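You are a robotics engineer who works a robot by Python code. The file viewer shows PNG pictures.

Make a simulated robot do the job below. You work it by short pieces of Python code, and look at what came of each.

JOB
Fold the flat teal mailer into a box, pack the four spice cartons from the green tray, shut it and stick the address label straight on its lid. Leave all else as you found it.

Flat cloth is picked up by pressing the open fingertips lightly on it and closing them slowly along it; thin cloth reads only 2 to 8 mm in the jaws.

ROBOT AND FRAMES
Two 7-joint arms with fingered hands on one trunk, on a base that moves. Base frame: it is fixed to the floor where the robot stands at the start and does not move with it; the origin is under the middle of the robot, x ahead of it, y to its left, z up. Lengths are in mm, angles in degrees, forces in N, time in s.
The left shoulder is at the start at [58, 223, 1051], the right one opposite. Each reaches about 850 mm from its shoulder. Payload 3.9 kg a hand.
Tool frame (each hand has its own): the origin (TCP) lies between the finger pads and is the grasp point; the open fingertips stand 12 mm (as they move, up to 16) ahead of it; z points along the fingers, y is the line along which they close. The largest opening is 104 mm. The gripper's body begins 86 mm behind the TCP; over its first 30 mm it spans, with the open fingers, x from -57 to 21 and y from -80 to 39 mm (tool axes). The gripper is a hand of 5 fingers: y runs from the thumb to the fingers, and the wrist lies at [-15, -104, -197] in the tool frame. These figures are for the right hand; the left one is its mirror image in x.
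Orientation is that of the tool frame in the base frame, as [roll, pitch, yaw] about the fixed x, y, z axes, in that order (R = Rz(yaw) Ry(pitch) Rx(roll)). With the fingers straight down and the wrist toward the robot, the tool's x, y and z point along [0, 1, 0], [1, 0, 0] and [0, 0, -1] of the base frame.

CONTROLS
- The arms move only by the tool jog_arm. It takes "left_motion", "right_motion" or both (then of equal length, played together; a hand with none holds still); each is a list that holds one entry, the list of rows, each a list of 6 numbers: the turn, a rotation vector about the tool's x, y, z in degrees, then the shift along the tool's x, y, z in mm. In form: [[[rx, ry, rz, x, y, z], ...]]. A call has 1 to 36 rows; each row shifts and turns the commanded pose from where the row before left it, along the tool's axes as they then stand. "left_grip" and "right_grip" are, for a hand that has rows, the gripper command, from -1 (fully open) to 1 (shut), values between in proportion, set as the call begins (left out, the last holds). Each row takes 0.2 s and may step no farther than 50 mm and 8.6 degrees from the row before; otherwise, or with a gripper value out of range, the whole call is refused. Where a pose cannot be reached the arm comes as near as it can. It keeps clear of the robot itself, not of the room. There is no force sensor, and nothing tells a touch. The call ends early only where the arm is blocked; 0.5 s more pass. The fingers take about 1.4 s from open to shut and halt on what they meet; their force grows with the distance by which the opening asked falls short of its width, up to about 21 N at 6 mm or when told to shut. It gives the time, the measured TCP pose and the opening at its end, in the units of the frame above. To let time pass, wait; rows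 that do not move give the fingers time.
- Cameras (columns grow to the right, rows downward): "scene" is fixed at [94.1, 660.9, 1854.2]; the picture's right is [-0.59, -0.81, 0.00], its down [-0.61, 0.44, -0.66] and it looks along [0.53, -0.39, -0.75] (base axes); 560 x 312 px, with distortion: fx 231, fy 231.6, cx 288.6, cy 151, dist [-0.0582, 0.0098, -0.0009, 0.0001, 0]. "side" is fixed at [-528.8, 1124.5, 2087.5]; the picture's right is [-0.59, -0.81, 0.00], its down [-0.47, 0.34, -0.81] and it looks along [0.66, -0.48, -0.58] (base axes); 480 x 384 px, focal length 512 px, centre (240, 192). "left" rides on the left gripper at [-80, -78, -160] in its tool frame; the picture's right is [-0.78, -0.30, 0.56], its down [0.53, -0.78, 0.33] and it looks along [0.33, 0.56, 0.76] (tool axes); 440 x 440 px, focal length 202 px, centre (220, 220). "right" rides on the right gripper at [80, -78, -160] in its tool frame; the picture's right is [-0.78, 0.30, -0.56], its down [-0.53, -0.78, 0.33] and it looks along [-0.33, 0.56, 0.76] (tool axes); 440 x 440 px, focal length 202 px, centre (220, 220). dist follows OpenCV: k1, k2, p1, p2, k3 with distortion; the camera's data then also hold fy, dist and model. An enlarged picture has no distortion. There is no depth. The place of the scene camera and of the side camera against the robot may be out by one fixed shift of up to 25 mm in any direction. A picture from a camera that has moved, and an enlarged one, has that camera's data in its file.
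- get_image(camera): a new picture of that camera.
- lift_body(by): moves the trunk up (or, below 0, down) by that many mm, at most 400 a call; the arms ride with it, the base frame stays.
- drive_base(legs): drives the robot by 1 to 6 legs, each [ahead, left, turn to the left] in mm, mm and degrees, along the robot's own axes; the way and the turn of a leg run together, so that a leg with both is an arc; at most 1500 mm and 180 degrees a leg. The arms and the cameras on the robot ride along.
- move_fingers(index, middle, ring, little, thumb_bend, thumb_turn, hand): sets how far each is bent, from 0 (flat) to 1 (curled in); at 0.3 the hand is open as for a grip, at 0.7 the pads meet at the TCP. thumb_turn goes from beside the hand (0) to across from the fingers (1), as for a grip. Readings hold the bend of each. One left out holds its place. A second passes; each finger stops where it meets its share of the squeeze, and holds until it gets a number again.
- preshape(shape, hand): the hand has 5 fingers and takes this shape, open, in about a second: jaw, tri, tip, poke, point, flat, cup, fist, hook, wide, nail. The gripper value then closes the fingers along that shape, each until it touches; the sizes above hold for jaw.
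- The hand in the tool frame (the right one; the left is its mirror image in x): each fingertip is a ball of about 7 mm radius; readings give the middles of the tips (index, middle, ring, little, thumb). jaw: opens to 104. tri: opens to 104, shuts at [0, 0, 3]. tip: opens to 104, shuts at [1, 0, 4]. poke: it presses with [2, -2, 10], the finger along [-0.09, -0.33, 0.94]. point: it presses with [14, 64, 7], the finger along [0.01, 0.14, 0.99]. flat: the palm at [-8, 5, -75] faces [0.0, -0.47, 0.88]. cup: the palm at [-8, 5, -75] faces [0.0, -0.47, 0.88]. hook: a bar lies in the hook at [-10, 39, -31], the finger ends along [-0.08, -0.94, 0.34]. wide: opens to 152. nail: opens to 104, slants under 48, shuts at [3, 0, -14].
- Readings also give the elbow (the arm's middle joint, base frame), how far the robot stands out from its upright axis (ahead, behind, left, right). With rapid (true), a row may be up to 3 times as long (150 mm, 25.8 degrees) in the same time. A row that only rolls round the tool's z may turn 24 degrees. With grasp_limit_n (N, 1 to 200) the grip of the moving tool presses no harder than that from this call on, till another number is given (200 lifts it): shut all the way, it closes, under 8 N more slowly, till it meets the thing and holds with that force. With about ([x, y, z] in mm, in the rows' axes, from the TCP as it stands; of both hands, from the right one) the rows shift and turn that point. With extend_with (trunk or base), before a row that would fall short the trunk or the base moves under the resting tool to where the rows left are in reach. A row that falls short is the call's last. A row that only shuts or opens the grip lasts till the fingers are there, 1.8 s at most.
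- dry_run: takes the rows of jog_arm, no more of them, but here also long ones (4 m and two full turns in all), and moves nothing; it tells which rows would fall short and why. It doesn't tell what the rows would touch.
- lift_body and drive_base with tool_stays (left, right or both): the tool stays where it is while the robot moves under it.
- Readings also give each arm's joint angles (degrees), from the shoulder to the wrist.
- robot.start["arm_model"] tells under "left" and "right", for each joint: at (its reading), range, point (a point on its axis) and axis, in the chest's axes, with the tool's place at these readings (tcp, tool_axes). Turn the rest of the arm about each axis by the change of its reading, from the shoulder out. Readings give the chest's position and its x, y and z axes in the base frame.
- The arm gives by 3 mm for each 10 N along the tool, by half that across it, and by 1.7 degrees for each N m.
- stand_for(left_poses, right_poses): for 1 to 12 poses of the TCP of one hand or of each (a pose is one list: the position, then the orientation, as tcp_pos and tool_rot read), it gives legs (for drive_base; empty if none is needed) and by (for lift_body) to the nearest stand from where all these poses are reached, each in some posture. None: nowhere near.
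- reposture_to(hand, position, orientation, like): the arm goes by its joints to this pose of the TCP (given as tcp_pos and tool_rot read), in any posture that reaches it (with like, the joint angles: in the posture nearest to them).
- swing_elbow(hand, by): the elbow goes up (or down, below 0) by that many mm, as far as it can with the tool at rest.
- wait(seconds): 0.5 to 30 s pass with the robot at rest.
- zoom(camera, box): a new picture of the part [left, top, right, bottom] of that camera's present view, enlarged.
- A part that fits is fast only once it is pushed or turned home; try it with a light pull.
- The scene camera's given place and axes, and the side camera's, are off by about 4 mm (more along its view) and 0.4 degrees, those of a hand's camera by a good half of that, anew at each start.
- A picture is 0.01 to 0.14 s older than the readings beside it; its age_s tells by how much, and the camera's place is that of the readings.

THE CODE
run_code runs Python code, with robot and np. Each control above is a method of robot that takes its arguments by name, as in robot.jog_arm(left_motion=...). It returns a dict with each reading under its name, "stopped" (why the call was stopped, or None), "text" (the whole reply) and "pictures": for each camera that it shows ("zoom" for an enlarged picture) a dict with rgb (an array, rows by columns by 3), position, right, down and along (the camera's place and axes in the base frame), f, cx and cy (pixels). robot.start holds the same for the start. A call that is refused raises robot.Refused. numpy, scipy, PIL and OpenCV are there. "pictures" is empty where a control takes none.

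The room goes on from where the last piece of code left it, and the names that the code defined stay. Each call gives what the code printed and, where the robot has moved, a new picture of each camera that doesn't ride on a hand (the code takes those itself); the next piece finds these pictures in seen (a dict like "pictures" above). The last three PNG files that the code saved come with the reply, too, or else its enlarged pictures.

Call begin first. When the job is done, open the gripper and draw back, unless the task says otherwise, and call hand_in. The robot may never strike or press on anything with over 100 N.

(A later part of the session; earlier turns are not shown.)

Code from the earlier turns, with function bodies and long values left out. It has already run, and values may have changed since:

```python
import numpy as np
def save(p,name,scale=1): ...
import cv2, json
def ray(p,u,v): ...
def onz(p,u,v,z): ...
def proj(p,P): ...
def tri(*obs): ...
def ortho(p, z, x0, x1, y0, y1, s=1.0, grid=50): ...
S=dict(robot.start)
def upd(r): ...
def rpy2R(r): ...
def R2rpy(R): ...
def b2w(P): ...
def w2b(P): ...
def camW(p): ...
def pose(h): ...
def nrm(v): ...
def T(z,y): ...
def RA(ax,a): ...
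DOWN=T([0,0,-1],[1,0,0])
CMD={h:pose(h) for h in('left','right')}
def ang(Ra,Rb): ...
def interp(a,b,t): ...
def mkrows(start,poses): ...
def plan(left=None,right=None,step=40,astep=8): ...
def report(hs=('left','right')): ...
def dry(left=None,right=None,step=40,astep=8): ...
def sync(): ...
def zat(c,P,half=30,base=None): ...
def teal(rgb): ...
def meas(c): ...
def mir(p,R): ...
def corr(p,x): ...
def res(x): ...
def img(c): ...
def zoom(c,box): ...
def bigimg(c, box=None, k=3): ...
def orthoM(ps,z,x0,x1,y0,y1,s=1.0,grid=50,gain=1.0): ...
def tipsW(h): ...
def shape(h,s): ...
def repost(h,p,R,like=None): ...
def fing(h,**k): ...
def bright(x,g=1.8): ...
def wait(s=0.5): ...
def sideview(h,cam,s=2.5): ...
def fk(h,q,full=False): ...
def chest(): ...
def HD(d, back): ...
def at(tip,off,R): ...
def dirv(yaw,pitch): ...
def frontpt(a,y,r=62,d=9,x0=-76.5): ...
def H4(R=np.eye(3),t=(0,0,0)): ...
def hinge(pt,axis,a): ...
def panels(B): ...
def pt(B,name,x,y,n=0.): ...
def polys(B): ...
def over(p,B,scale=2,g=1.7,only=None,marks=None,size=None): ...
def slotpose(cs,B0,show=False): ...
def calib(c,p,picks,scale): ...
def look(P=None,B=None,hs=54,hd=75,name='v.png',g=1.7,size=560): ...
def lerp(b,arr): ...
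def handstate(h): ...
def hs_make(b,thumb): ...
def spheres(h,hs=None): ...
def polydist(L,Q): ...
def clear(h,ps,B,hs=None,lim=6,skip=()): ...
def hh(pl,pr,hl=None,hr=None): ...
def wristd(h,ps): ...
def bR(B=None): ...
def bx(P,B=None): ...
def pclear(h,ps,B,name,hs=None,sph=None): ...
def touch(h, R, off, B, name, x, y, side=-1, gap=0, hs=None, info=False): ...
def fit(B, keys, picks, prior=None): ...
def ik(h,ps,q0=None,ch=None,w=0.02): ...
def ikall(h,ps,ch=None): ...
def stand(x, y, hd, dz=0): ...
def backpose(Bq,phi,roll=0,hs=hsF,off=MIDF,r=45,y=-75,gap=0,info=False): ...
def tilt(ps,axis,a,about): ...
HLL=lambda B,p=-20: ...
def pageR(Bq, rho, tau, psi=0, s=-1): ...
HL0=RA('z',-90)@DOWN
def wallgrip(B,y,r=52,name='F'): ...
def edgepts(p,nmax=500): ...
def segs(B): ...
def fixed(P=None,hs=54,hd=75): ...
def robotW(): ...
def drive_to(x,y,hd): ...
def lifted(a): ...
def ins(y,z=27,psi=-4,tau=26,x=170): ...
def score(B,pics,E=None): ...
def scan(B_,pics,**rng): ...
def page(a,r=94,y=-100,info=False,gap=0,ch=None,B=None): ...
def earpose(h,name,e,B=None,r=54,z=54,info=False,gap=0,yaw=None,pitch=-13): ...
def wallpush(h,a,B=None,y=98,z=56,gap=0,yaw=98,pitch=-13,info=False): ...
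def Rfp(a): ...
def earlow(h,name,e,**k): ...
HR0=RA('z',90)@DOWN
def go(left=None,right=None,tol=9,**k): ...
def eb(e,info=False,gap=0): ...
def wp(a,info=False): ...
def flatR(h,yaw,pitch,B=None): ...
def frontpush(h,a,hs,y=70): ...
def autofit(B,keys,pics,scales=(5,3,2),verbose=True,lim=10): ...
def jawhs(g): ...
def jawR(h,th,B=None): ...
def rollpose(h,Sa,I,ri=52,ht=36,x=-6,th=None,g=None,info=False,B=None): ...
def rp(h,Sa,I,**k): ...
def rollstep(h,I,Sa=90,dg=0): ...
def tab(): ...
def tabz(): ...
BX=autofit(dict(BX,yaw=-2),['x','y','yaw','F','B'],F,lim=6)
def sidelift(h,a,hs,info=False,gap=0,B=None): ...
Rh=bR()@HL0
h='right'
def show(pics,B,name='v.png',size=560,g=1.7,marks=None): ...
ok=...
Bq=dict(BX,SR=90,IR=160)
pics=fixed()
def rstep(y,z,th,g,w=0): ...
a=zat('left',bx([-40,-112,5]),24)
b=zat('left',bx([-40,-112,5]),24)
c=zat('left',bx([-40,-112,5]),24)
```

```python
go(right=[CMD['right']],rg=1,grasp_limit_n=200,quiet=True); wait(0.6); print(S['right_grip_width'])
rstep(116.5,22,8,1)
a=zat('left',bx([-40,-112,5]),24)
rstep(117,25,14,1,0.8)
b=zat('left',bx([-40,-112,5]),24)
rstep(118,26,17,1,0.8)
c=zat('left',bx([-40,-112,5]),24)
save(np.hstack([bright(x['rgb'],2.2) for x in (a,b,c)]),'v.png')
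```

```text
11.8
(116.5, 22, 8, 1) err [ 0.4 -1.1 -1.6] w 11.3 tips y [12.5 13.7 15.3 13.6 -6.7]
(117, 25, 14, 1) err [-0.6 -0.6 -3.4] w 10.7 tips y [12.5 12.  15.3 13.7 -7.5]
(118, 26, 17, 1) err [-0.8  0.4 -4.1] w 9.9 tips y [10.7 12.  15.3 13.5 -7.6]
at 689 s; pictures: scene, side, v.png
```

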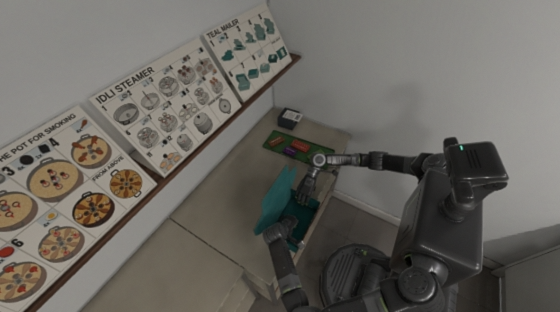

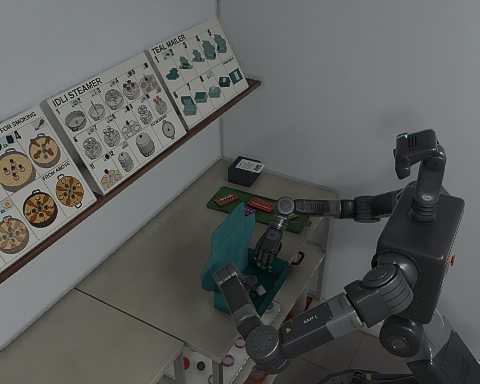

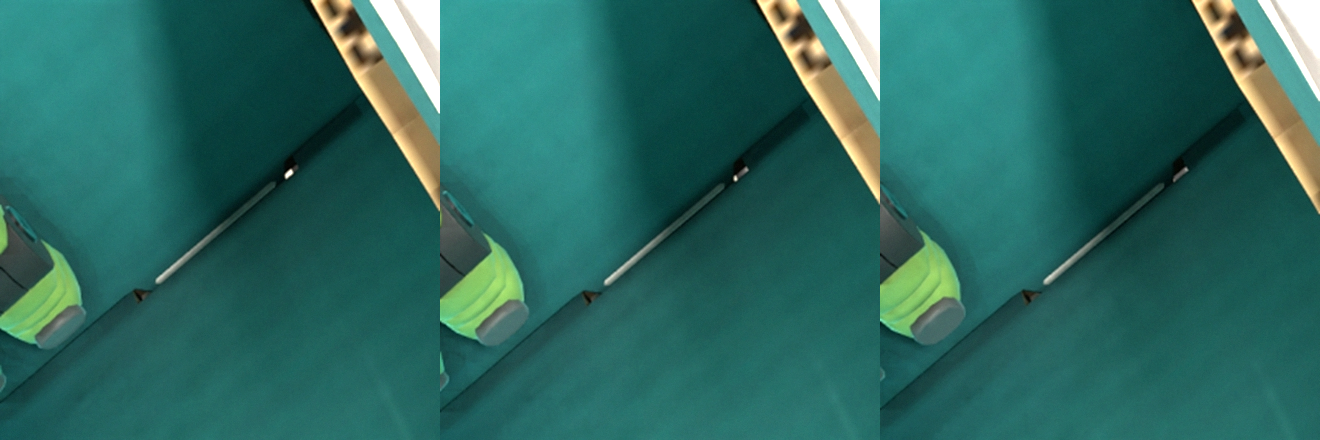

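```python
rstep(118,22,9,1)
rstep(117.5,20,4,1)
rstep(117,19,0,1,0.8)
print(S['right_bend']); print(tipsW('right'))
c=zat('left',bx([-40,-112,5]),20)
d=zat('right',bx([-40,112,5]),20)
e=img('right')
f=img('left')
save(np.hstack([bright(x['rgb'],2.2) for x in (c,d,e,f) if x is not None]),'v.png')
```

```text
(118, 22, 9, 1) err [-0.2 -1.  -0.8] w 9.2 tips y [12.1 11.7 15.3 12.2 -7.3]
(117.5, 20, 4, 1) err [ 1.  -1.6  2.5] w 8.7 tips y [11.8 11.7 15.3 11.2 -7.3]
(117, 19, 0, 1) err [ 1.  -1.6  3.4] w 8.6 tips y [10.8 11.7 15.3 10.7 -7.3]
[0.67, 0.67, 0.65, 0.69, 0.68, 1.0]
[[ -80.  -113.9   18.1]
 [ -65.5 -112.5   19.5]
 [ -48.7 -108.3   23.3]
 [ -33.1 -112.5   35.7]
 [ -74.7 -131.8   20.1]]
at 692 s; pictures: scene, side, v.png
```

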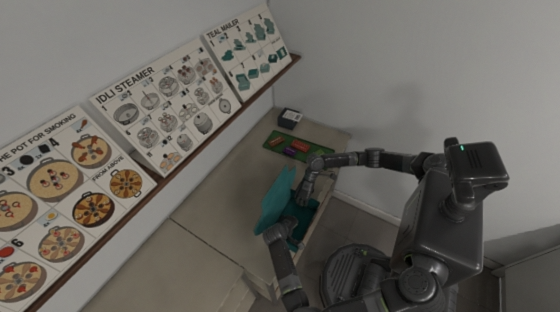

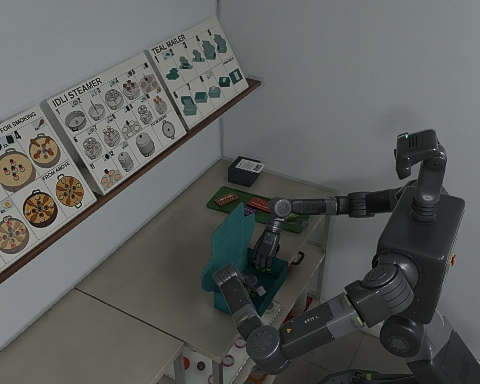

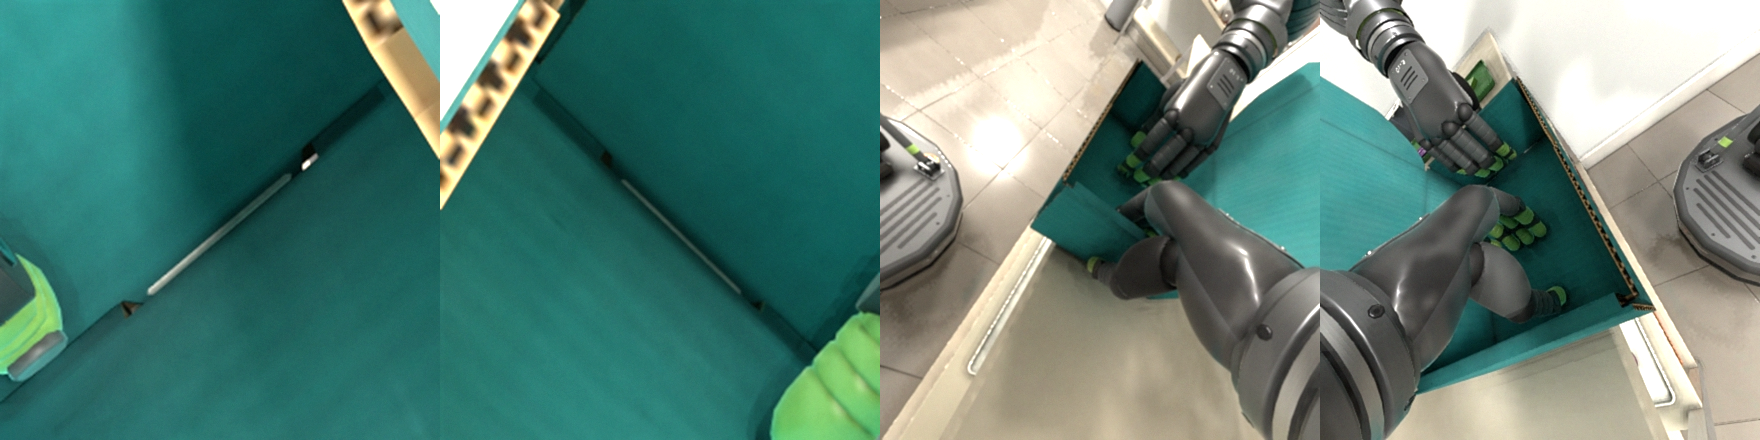

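```python
rstep(117,21,0,1,0.5)
a=zat('left',bx([-40,-112,5]),20)
rstep(116.5,22,0,0.75,0.6)
b=zat('left',bx([-40,-112,5]),20)
rstep(116.5,22,0,0.5,0.8)
c=zat('left',bx([-40,-112,5]),20)
save(np.hstack([bright(x['rgb'],2.2) for x in (a,b,c) if x is not None]),'v.png')
```

```text
(117, 21, 0, 1) err [ 0.9 -1.7  1.7] w 8.3 tips y [10.8 11.7 15.3 10.7 -7.3]
(116.5, 22, 0, 0.75) err [ 0.4 -1.2 -0.9] w 13.5 tips y [ 14.5  13.2  12.1  11.9 -10.3]
(116.5, 22, 0, 0.5) err [ 0.7 -1.1 -0.5] w 27.0 tips y [ 19.8  20.   21.4  22.5 -20.9]
at 696 s; pictures: scene, side, v.png
```

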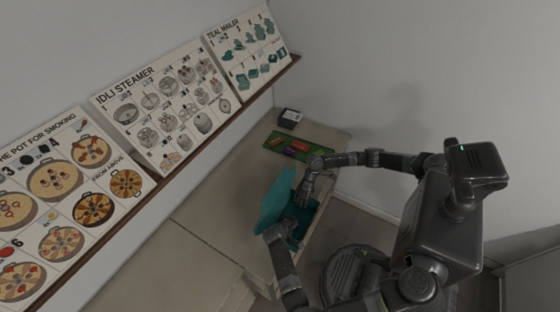

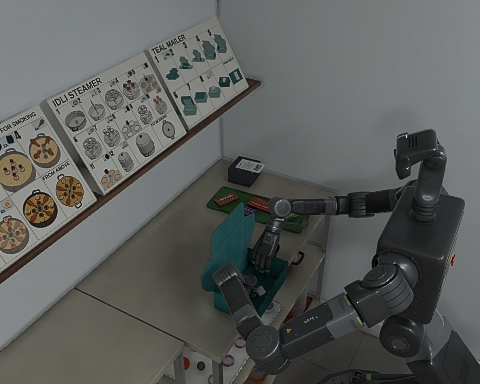

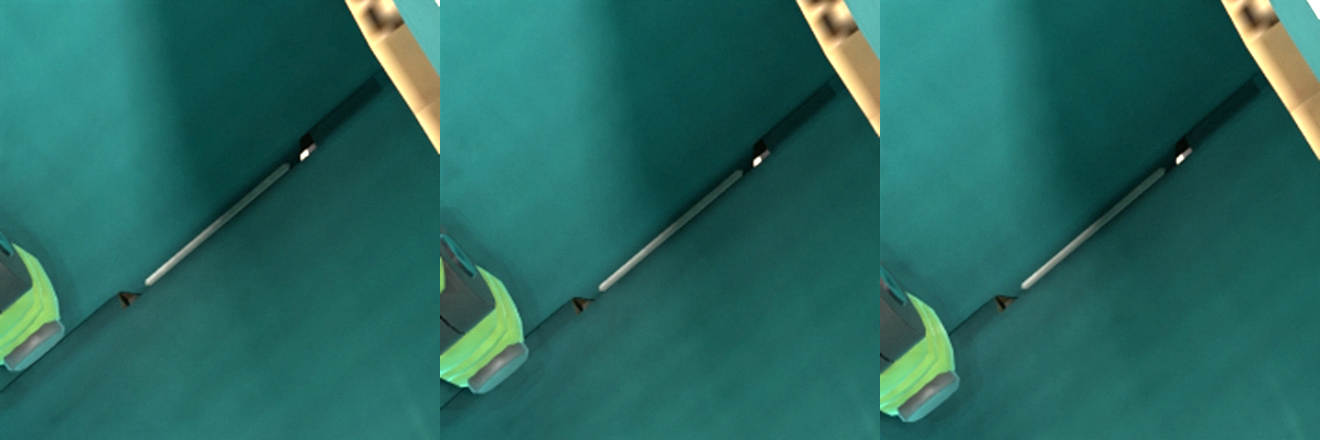

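```python
rstep(116.5,22,0,0.1,0.5)
go(right=[(bx([-8,-116.5,130]),jawR('right',0))],step=15)
go(left=[(bx([-8,55,30]),Rh)],step=10)
go(left=[(bx([-12,40,130]),Rh)],step=20)
BX.update(SR=90,IR=180)
pics=fixed(); Bq=autofit(BX,['x','y','yaw'],pics); BX.update(Bq); show(pics,BX)
o=[]
for cam,P in(('left',[-40,-112,3]),('left',[40,-112,3]),('right',[-40,112,3]),('right',[40,112,3])):
    z=zat(cam,bx(P),17)
    if z is not None: o.append(bright(z['rgb'],2.2))
save(np.hstack(o),'w.png')
save(np.hstack([img('left')['rgb'],img('right')['rgb']]),'x.png')
```

```text
(116.5, 22, 0, 0.1) err [ 0.6 -1.1 -0.5] w 46.7 tips y [ 30.3  30.4  30.6  32.8 -32.2]
right at [ -74.1 -124.4  129.7] err [ 2.1 -2.  -0.3] ang 0.2 w 46.7 J [57, 26, -48, 90, 82, -84, -43]
left at [-83.4  48.3  30.5] err [-1.2 -0.7  0.5] ang 0.2 w 51.8 J [57, 40, -66, 89, 91, -63, -51]
left at [-85.6  34.2 128.7] err [ 0.1  0.3 -1.3] ang 0.2 w 51.8 J [66, 41, -64, 96, 94, -71, -40]
{'x': -71.8, 'y': -3.2, 'yaw': 1.3} median 0.75 inl 0.80
at 703 s; pictures: scene, side, v.png, w.png, x.png
```

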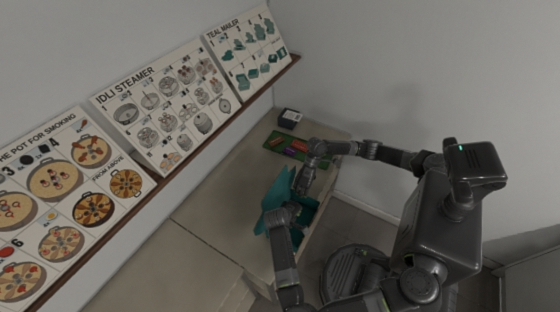

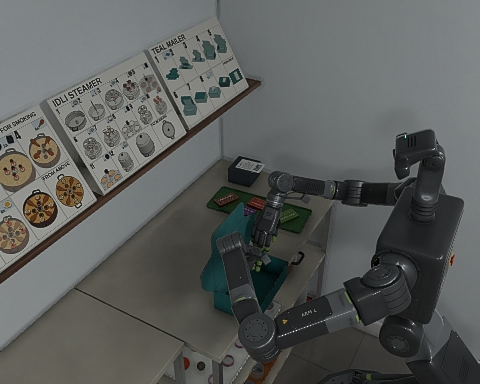

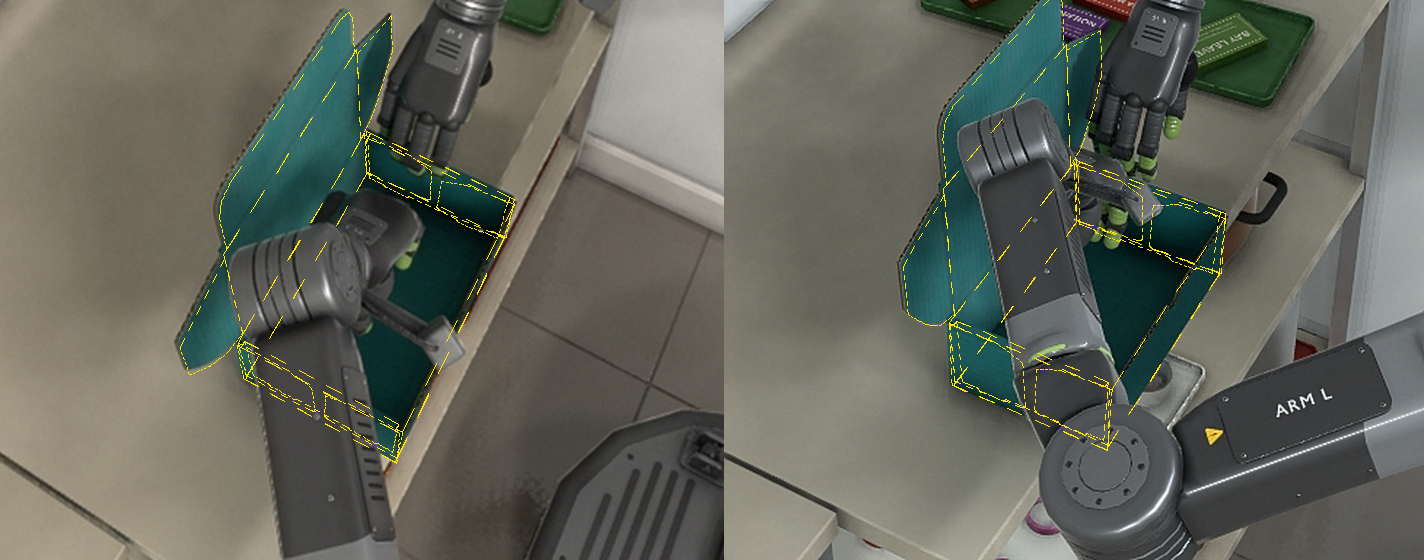

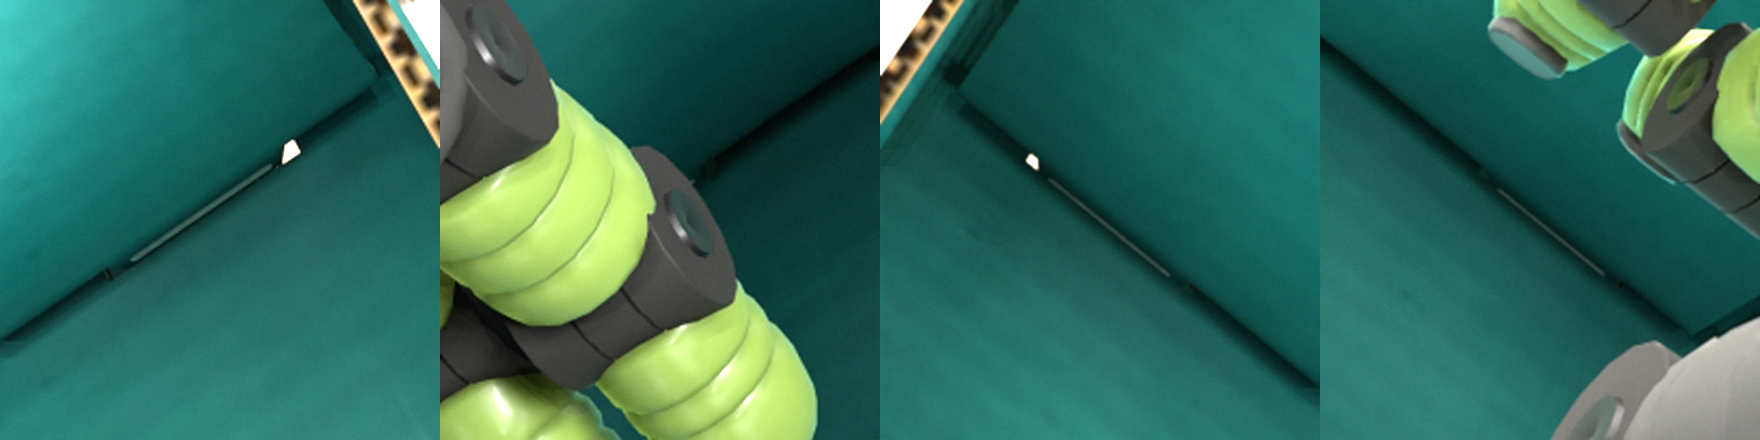

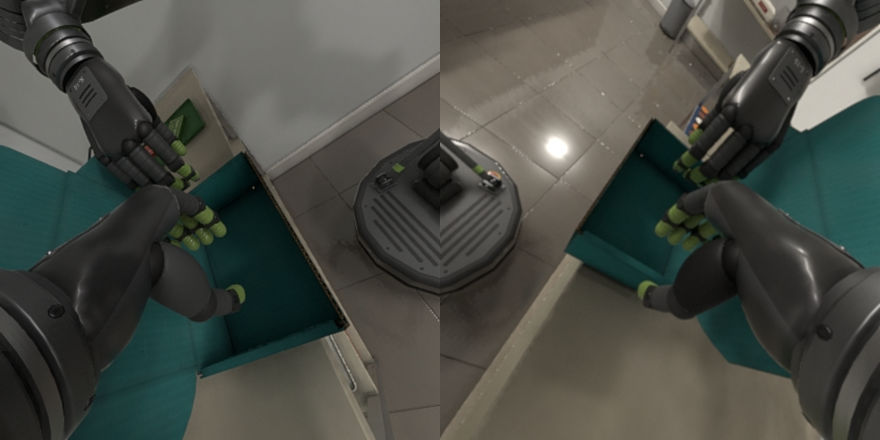

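```python
o=[];o2=[]
for (yl,yr) in ((75,-190),(190,-75)):
    go(left=[(bx([-30,yl,140]),bR()@HL0)],right=[(bx([-30,yr,140]),bR()@HR0)],step=25,lg=1,rg=1)
    cam,s=('left',-1) if yl<100 else ('right',1)
    for x in (-40,40):
        z=zat(cam,bx([x,s*113,3]),15)
        A=bright(z['rgb'],2.4)
        o.append(A if cam=='left' else A[:,::-1])
    z=zat(cam,bx([0,s*113,40]),60); A=bright(z['rgb'],2.0); o2.append(A if cam=='left' else A[:,::-1])
save(np.hstack(o),'w.png'); save(np.hstack(o2),'x.png',1.5)
```

```text
left at [-103.    70.3  140.4] err [ 0.5 -0.8  0.4] ang 0.2 w 3.7 J [65, 47, -62, 100, 98, -72, -43]
right at [ -96.7 -193.5  142.1] err [0.8 0.4 2.1] ang 0.1 w 0.0 J [54, 38, -44, 98, 88, -85, -44]
left at [-106.1  185.2  140.7] err [-0.  -0.9  0.7] ang 0.3 w 0.1 J [62, 60, -58, 96, 107, -77, -59]
right at [-100.4  -80.   137.5] err [-0.3 -1.2 -2.5] ang 0.1 w 0.0 J [58, 23, -51, 95, 79, -82, -34]
at 707 s; pictures: scene, side, w.png, x.png
```

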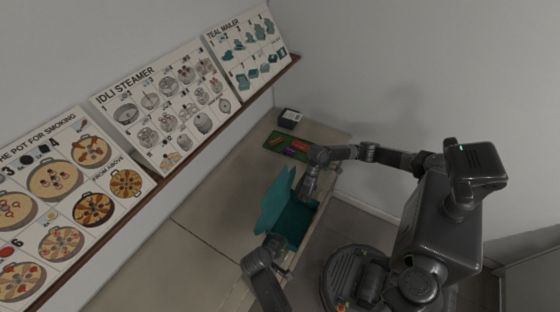

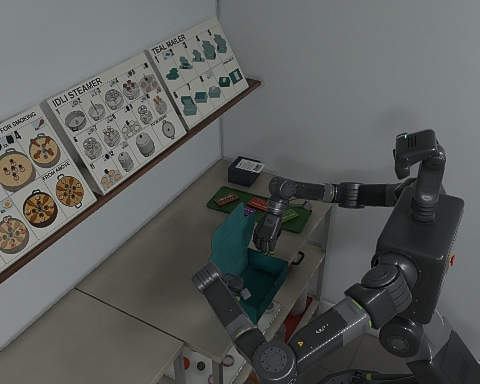

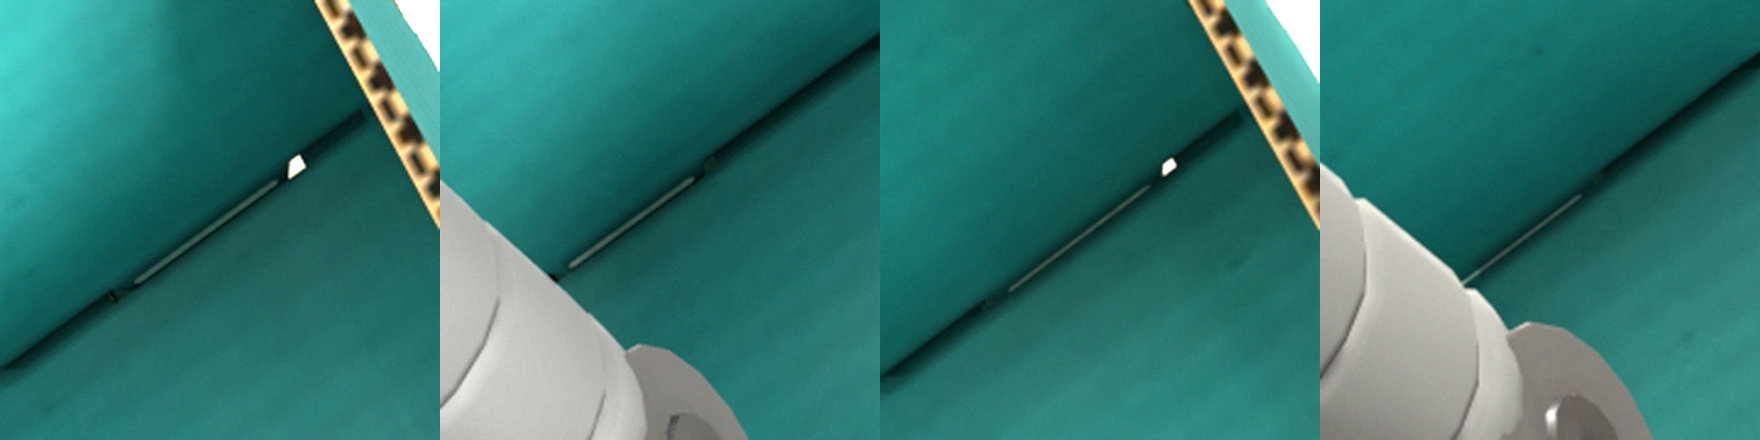

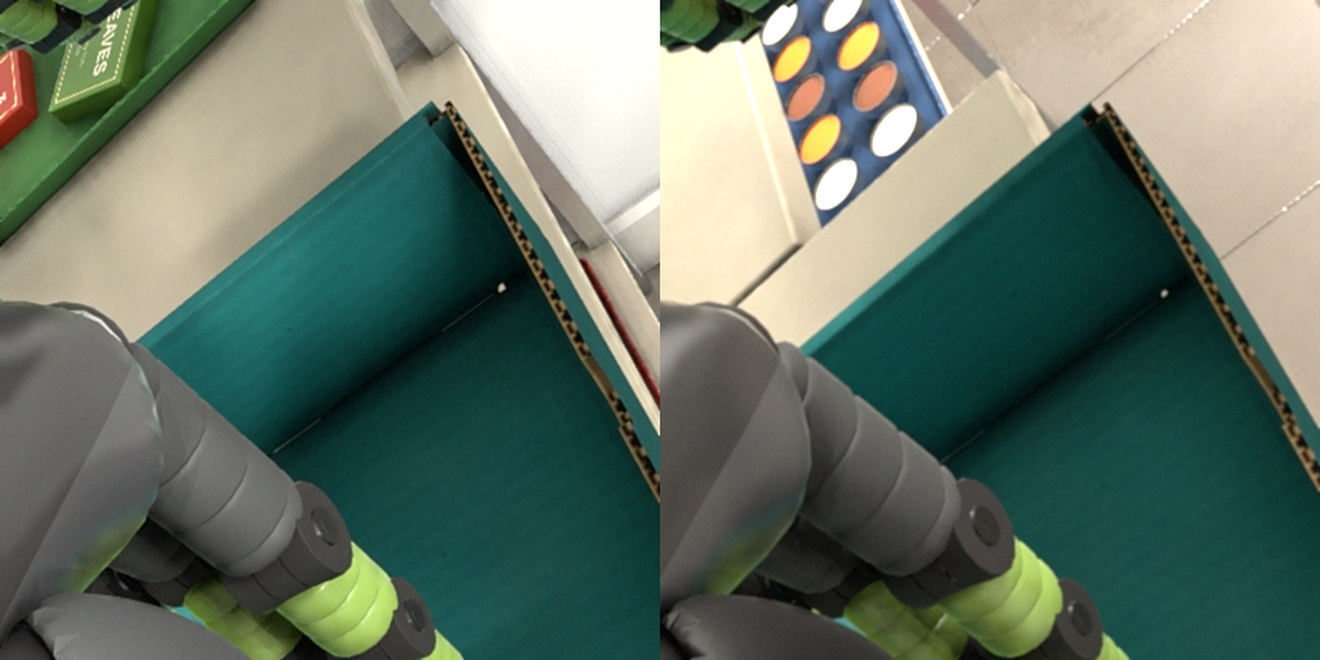

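```python
pics=fixed(); BX.update(autofit(BX,['x','y','yaw'],pics))
def sidepinch(z,B=None,y=116.5,x=-8): 
    Bq=B or BX; Rb=RA('z',Bq['yaw']); o=np.array([Bq['x'],Bq['y'],0])
    return dict(left=[(o+Rb@[x,y,z],Rb@HL0)],right=[(o+Rb@[x,-y,z],Rb@HR0)])
go(**sidepinch(130),step=25,lg=0.1,rg=0.1)
go(**sidepinch(24),step=15)
go(**sidepinch(24),lg=1,rg=1,grasp_limit_n=14); wait(0.5); report()
B2=dict(BX,x=-15,y=-3,yaw=0)
print(dry(**sidepinch(25,B2)))
go(**sidepinch(25,B2),step=8)
pics=fixed((0,0,50)); B2=autofit(B2,['x','y','yaw'],pics); show(pics,B2)
```

```text
{'x': -71.6, 'y': -4.4, 'yaw': 1.4} median 0.65 inl 0.80
left at [-83.5 110.3 129.7] err [-1.1 -1.6 -0.3] ang 0.2 w 46.2 J [63, 49, -60, 94, 100, -74, -51]
right at [ -77.1 -121.5  130. ] err [-0.3 -0.4  0. ] ang 0.1 w 46.0 J [57, 27, -49, 91, 82, -83, -41]
left at [-83.9 111.4  24.4] err [-1.5 -0.5  0.4] ang 0.3 w 46.2 J [55, 46, -64, 87, 97, -65, -61]
right at [ -77.4 -122.7   23.3] err [-0.6 -1.6 -0.7] ang 0.1 w 46.0 J [48, 25, -52, 84, 78, -74, -51]
left at [-84.1 110.1  24.2] err [-1.6 -1.8  0.2] ang 0.4 w 1.0 J [55, 46, -64, 87, 97, -66, -61]
right at [ -77.7 -121.2   23.1] err [-0.9 -0.1 -0.9] ang 0.2 w 2.6 J [48, 25, -52, 84, 78, -74, -51]
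left at [-83.8 110.1  24.2] err [-1.4 -1.8  0.2] ang 0.6 w 0.3 J [55, 46, -64, 87, 97, -66, -61]
right at [ -77.7 -121.1   23.1] err [-0.9 -0.1 -0.9] ang 0.2 w 2.6 J [48, 25, -52, 84, 78, -74, -51]
every row is in reach
left fingertips at the last pose, as now bent (base frame): [[454.0, 470.0, 800.0], [469.0, 476.0, 801.0], [485.0, 483.0, 805.0], [498.0, 491.0, 816.0], [451.0, 490.0, 802.0]]
right fingertips at the last pose, as now bent (base frame): [[546.0, 270.0, 800.0], [561.0, 278.0, 800.0], [576.0, 285.0, 804.0], [590.0, 291.0, 816.0], [559.0, 255.0, 801.0]]
left at [-23.8 111.9  23.8] err [-0.8 -1.6 -1.2] ang 0.5 w 0.2 J [60, 36, -63, 69, 99, -72, -70]
right at [ -22.8 -118.3   24.4] err [ 0.2  1.2 -0.6] ang 0.3 w 2.4 J [54, 19, -51, 68, 79, -75, -59]
{'x': -14.2, 'y': -2.1, 'yaw': 0.3} median 0.76 inl 0.78
at 716 s; pictures: scene, side, v.png
```

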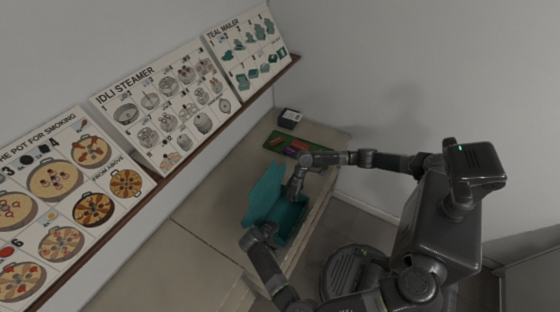

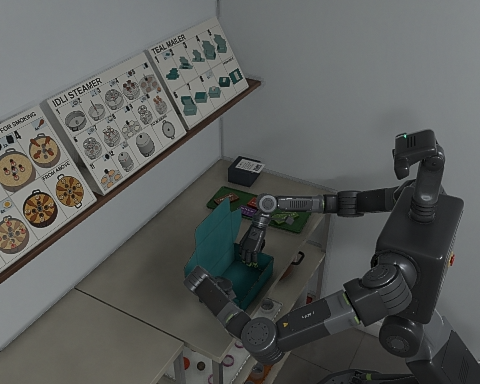

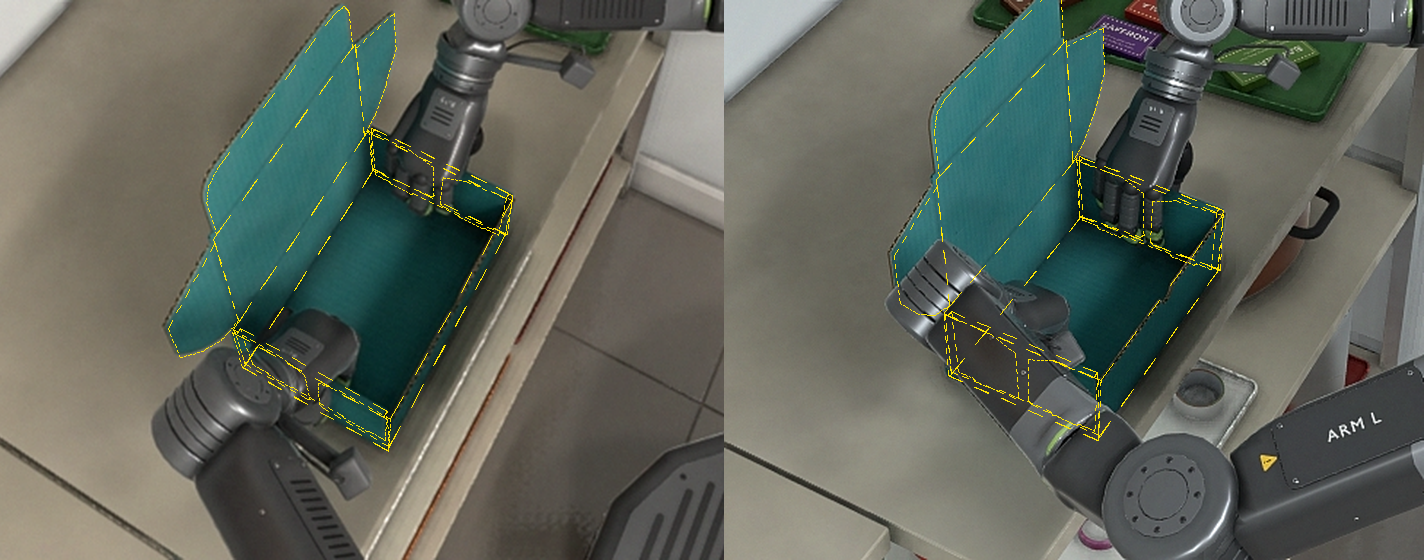

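```python
BX.update(B2)
go(left=[CMD['left']],right=[CMD['right']],lg=0.1,rg=0.1,grasp_limit_n=200)
go(**sidepinch(135,x=-12),step=20)
go(left=[(np.array([-130,230,170.]),HL0)],right=[(np.array([-130,-230,170.]),HR0)],step=30)
pics=fixed(); BX.update(autofit(BX,['x','y','yaw','F','B'],pics))
a=zat('scene',(130,-460,20),30); b=zat('side',(130,-460,20),50)
save(np.hstack([cv2.resize(bright(a['rgb'],1.5),None,fx=640/312,fy=640/312,interpolation=cv2.INTER_CUBIC)[:640],cv2.resize(bright(b['rgb'],1.5),(800,640),interpolation=cv2.INTER_CUBIC)]),'v.png')
print(DOWN,HR0)
```

```text
left at [-25.1 113.6  24.5] err [-2.1  0.1 -0.5] ang 0.3 w 46.3 J [60, 37, -63, 69, 98, -71, -70]
right at [ -22.  -118.1   24. ] err [ 1.   1.4 -1. ] ang 0.2 w 45.7 J [54, 19, -51, 68, 79, -75, -58]
left at [-27.  113.1 133.7] err [-0.2 -1.2 -1.3] ang 0.5 w 46.6 J [68, 40, -61, 78, 101, -79, -60]
right at [ -27.1 -118.3  134.7] err [-1.5  0.4 -0.3] ang 0.2 w 45.7 J [62, 22, -49, 78, 82, -83, -48]
left at [-130.4  229.2  168.7] err [-0.4 -0.8 -1.3] ang 0.3 w 46.6 J [61, 67, -54, 98, 112, -81, -64]
right at [-130.3 -229.3  166.4] err [-0.3  0.7 -3.6] ang 0.1 w 45.7 J [52, 45, -39, 107, 93, -87, -41]
{'x': -11.9, 'y': -1.7, 'yaw': 0.0, 'F': 86.2, 'B': 88.6} median 0.72 inl 0.87
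[[-0.  1.  0.]
 [ 1.  0.  0.]
 [ 0.  0. -1.]] [[-1.  0.  0.]
 [ 0.  1.  0.]
 [ 0.  0. -1.]]
at 721 s; pictures: scene, side, v.png
```

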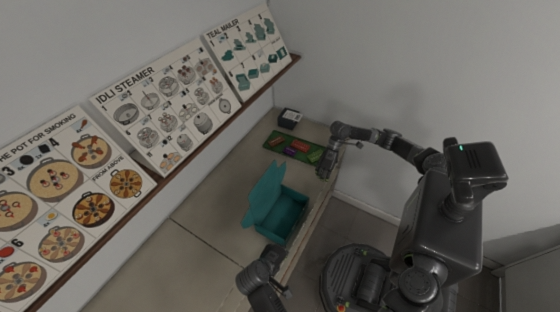

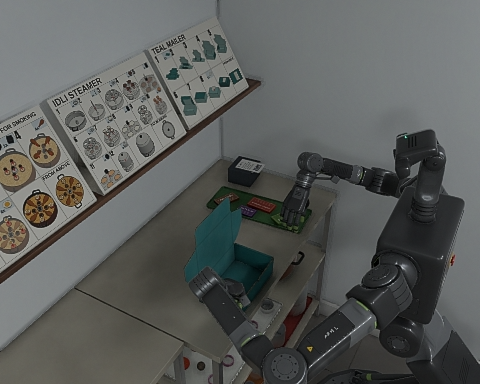

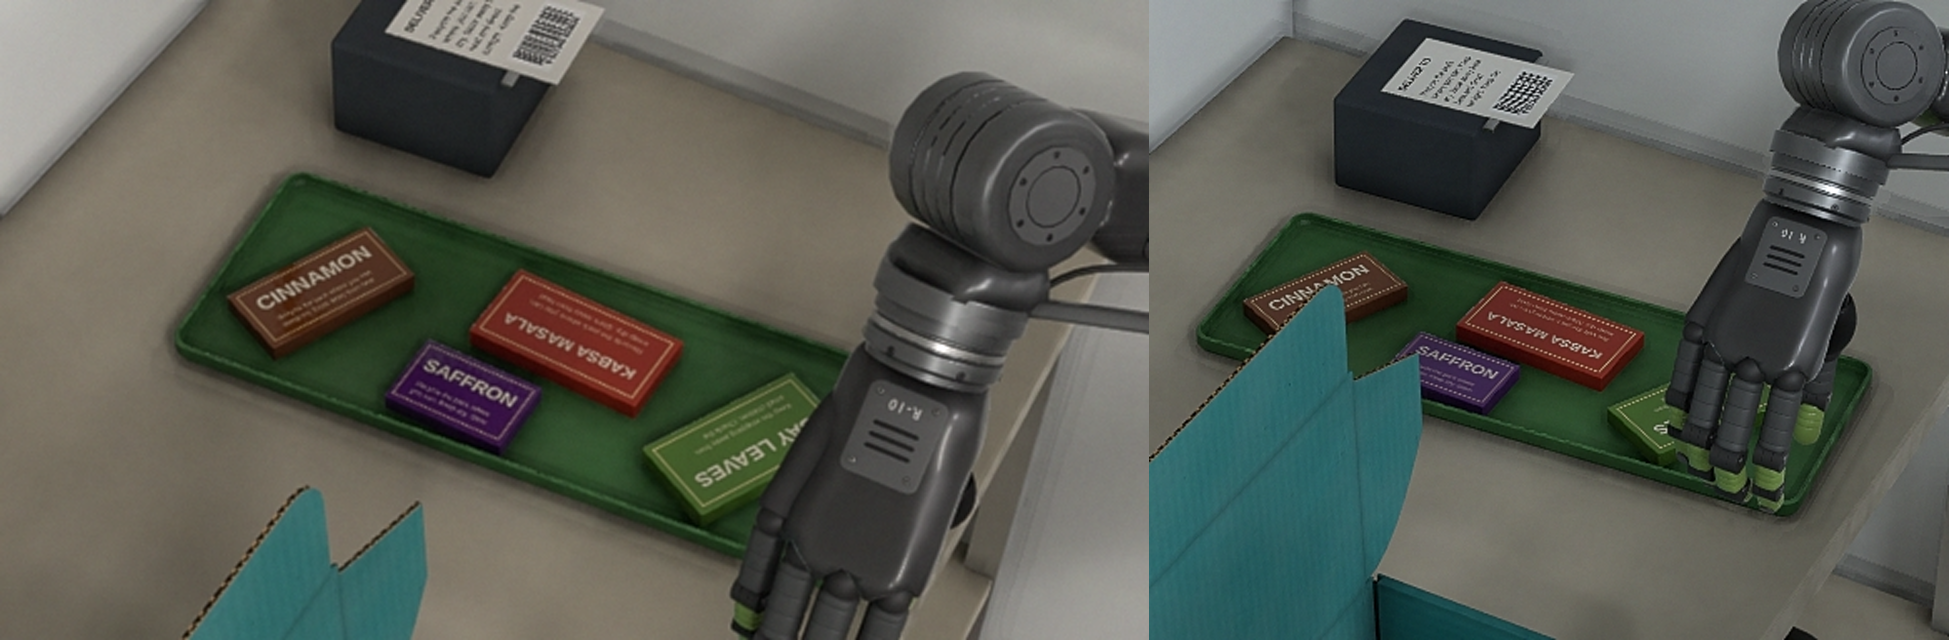

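```python
go(left=[(np.array([-150,270,200.]),HL0)],right=[(np.array([-100,-300,200.]),HR0)],step=30)
drive_to(-500,-110,0)
report()
Rv=RA('z',20)@DOWN
print(dry(right=[(np.array([20,-400,180.]),Rv)]))
go(right=[(np.array([20,-400,180.]),Rv)],step=30,astep=8)
p=img('right'); save(bright(p['rgb'],1.3),'v.png',2)
```

```text
left at [-150.   268.3  199. ] err [-0.  -1.7 -1. ] ang 0.3 w 46.6 J [62, 73, -52, 98, 117, -86, -67]
right at [-101.9 -300.9  199.8] err [-1.9 -0.9 -0.2] ang 0.0 w 45.7 J [56, 49, -35, 96, 99, -94, -51]
robot [-502.6 -113.7    0.3]
left at [-107.1  224.2  198.7] err [0. 0. 0.] ang 0.0 w 46.6 J [62, 73, -52, 98, 117, -86, -67]
right at [ -57.6 -344.1  199. ] err [0. 0. 0.] ang 0.0 w 45.7 J [56, 49, -35, 96, 99, -94, -51]
every row is in reach
right fingertips at the last pose, as now bent (base frame): [[728.0, 54.0, 956.0], [740.0, 42.0, 956.0], [753.0, 31.0, 960.0], [765.0, 22.0, 972.0], [688.0, 6.0, 957.0]]
right at [  21.3 -401.8  181. ] err [ 1.3 -1.8  1. ] ang 0.4 w 45.7 J [50, 54, -35, 103, 62, -76, 13]
at 726 s; pictures: scene, side, v.png
```

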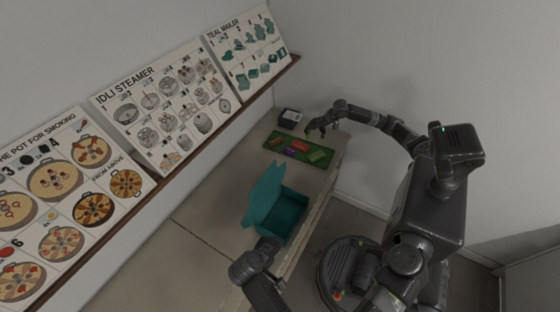

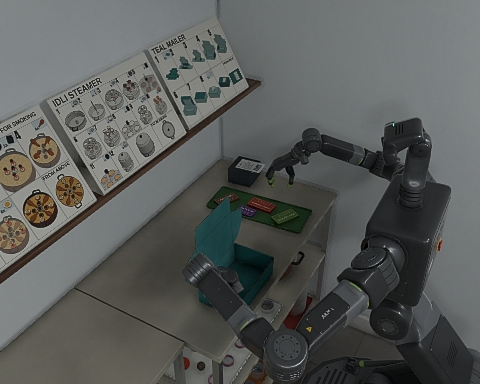

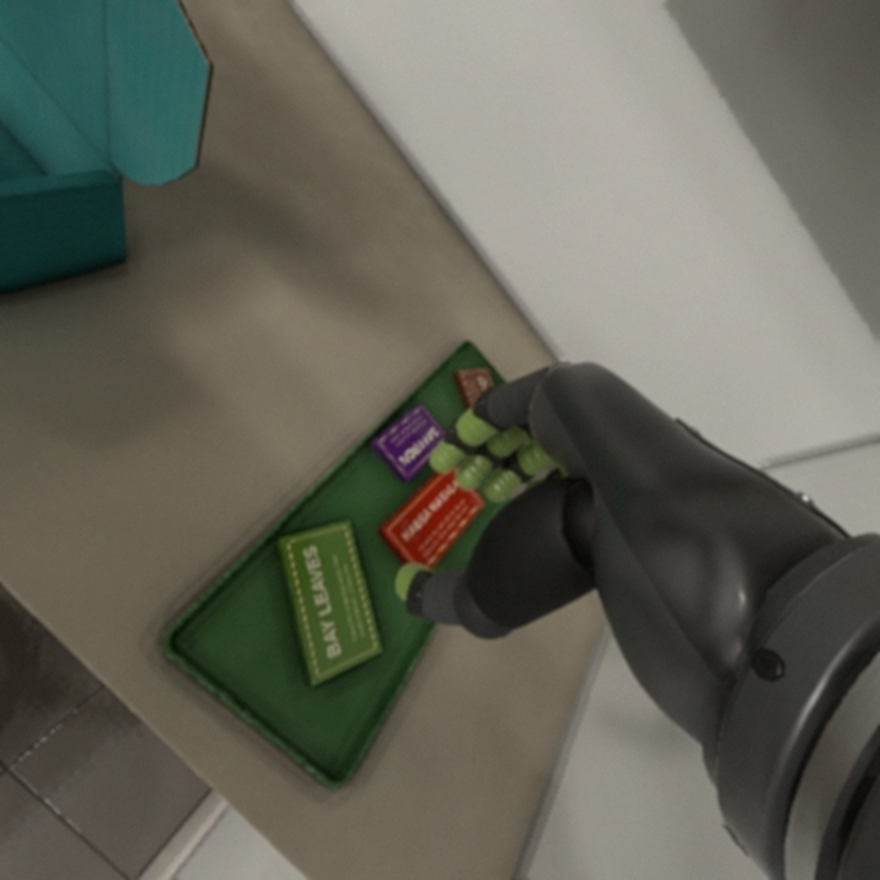

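```python
print(b2w(np.array(S['right_elbow'])))
V=[]
sc=zat('scene',(130,-460,20),30); sd=zat('side',(130,-460,20),50)
V.append(zat('right',(40,-440,20),110))
Rv2=RA('z',20)@RA('y',-25)@DOWN
ps=(np.array([210,-490,170.]),Rv2)
print(dry(right=[ps]))
go(right=[ps],step=30,astep=8); print(b2w(np.array(S['right_elbow'])))
p=img('right'); V.append(zat('right',(180,-440,20),110))
save(np.hstack([bright(p['rgb'],1.3),bright(V[1]['rgb'],1.3)]),'v.png',1.5)
save(np.hstack([bright(ortho(q,20,-90,330,-560,-340,s=2),1.3) for q in (sc,V[0],V[1])]),'w.png')
```

```text
[-315.3 -593.9  271.4]
every row is in reach
right fingertips at the last pose, as now bent (base frame): [[938.0, 51.0, 959.0], [950.0, 39.0, 959.0], [961.0, 27.0, 963.0], [969.0, 14.0, 975.0], [902.0, 7.0, 933.0]]
right at [ 210.8 -489.4  170.5] err [0.8 0.6 0.5] ang 0.4 w 45.7 J [58, 38, -27, 54, 75, -46, -34]
[-247.2 -530.   259.4]
at 728 s; pictures: scene, side, v.png, w.png
```

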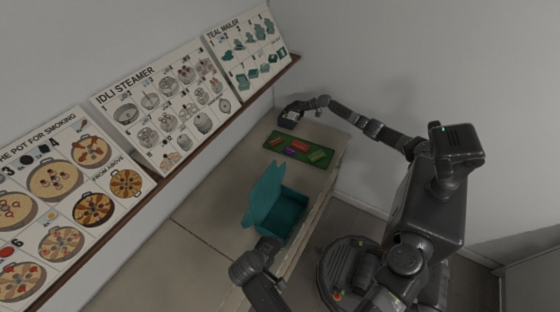

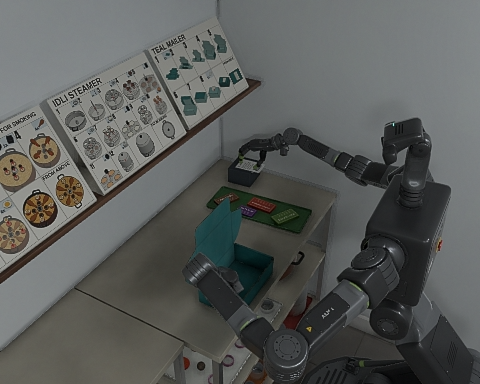

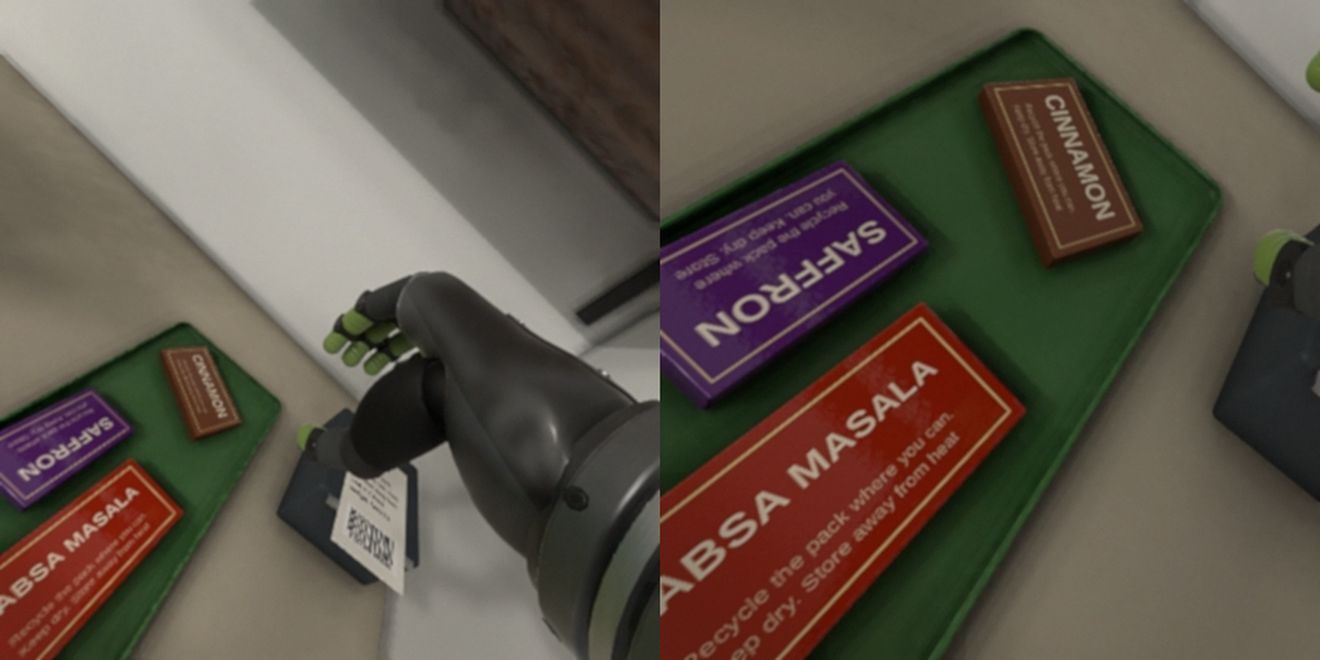

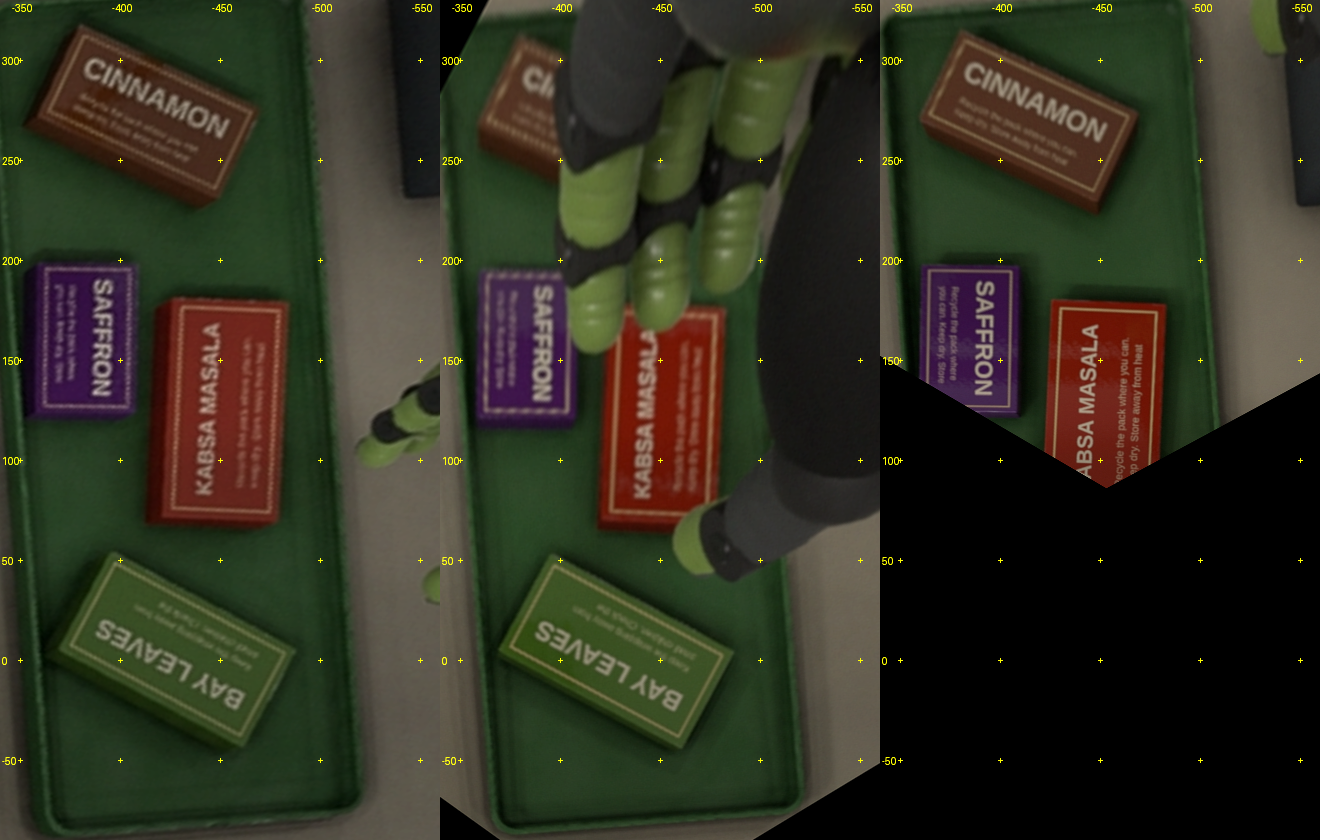

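```python
LB=[zat('right',(270,-590,70),55)]
z1=zat('right',(245,-440,12),28); z2=zat('right',(178,-420,12),28)
s1=zat('scene',(245,-440,12),9); s2=zat('scene',(178,-420,12),9)
def crop(p,P,hw=110,k=3):
    u,v=proj(p,P); u=int(round(u)); v=int(round(v)); H,Wd=p['rgb'].shape[:2]
    u0=min(max(u-hw,0),Wd-2*hw); v0=min(max(v-hw,0),H-2*hw)
    return u0,v0,cv2.resize(bright(p['rgb'][v0:v0+2*hw,u0:u0+2*hw],1.8),None,fx=k,fy=k,interpolation=cv2.INTER_CUBIC)
save(np.hstack([bright(z1['rgb'],1.8),bright(z2['rgb'],1.8),bright(LB[0]['rgb'],1.3)]),'v.png',1.5)
save(np.hstack([bright(s1['rgb'],1.8),bright(s2['rgb'],1.8)]),'w.png',1.5)
```

```text
at 728 s; pictures: v.png, w.png
```

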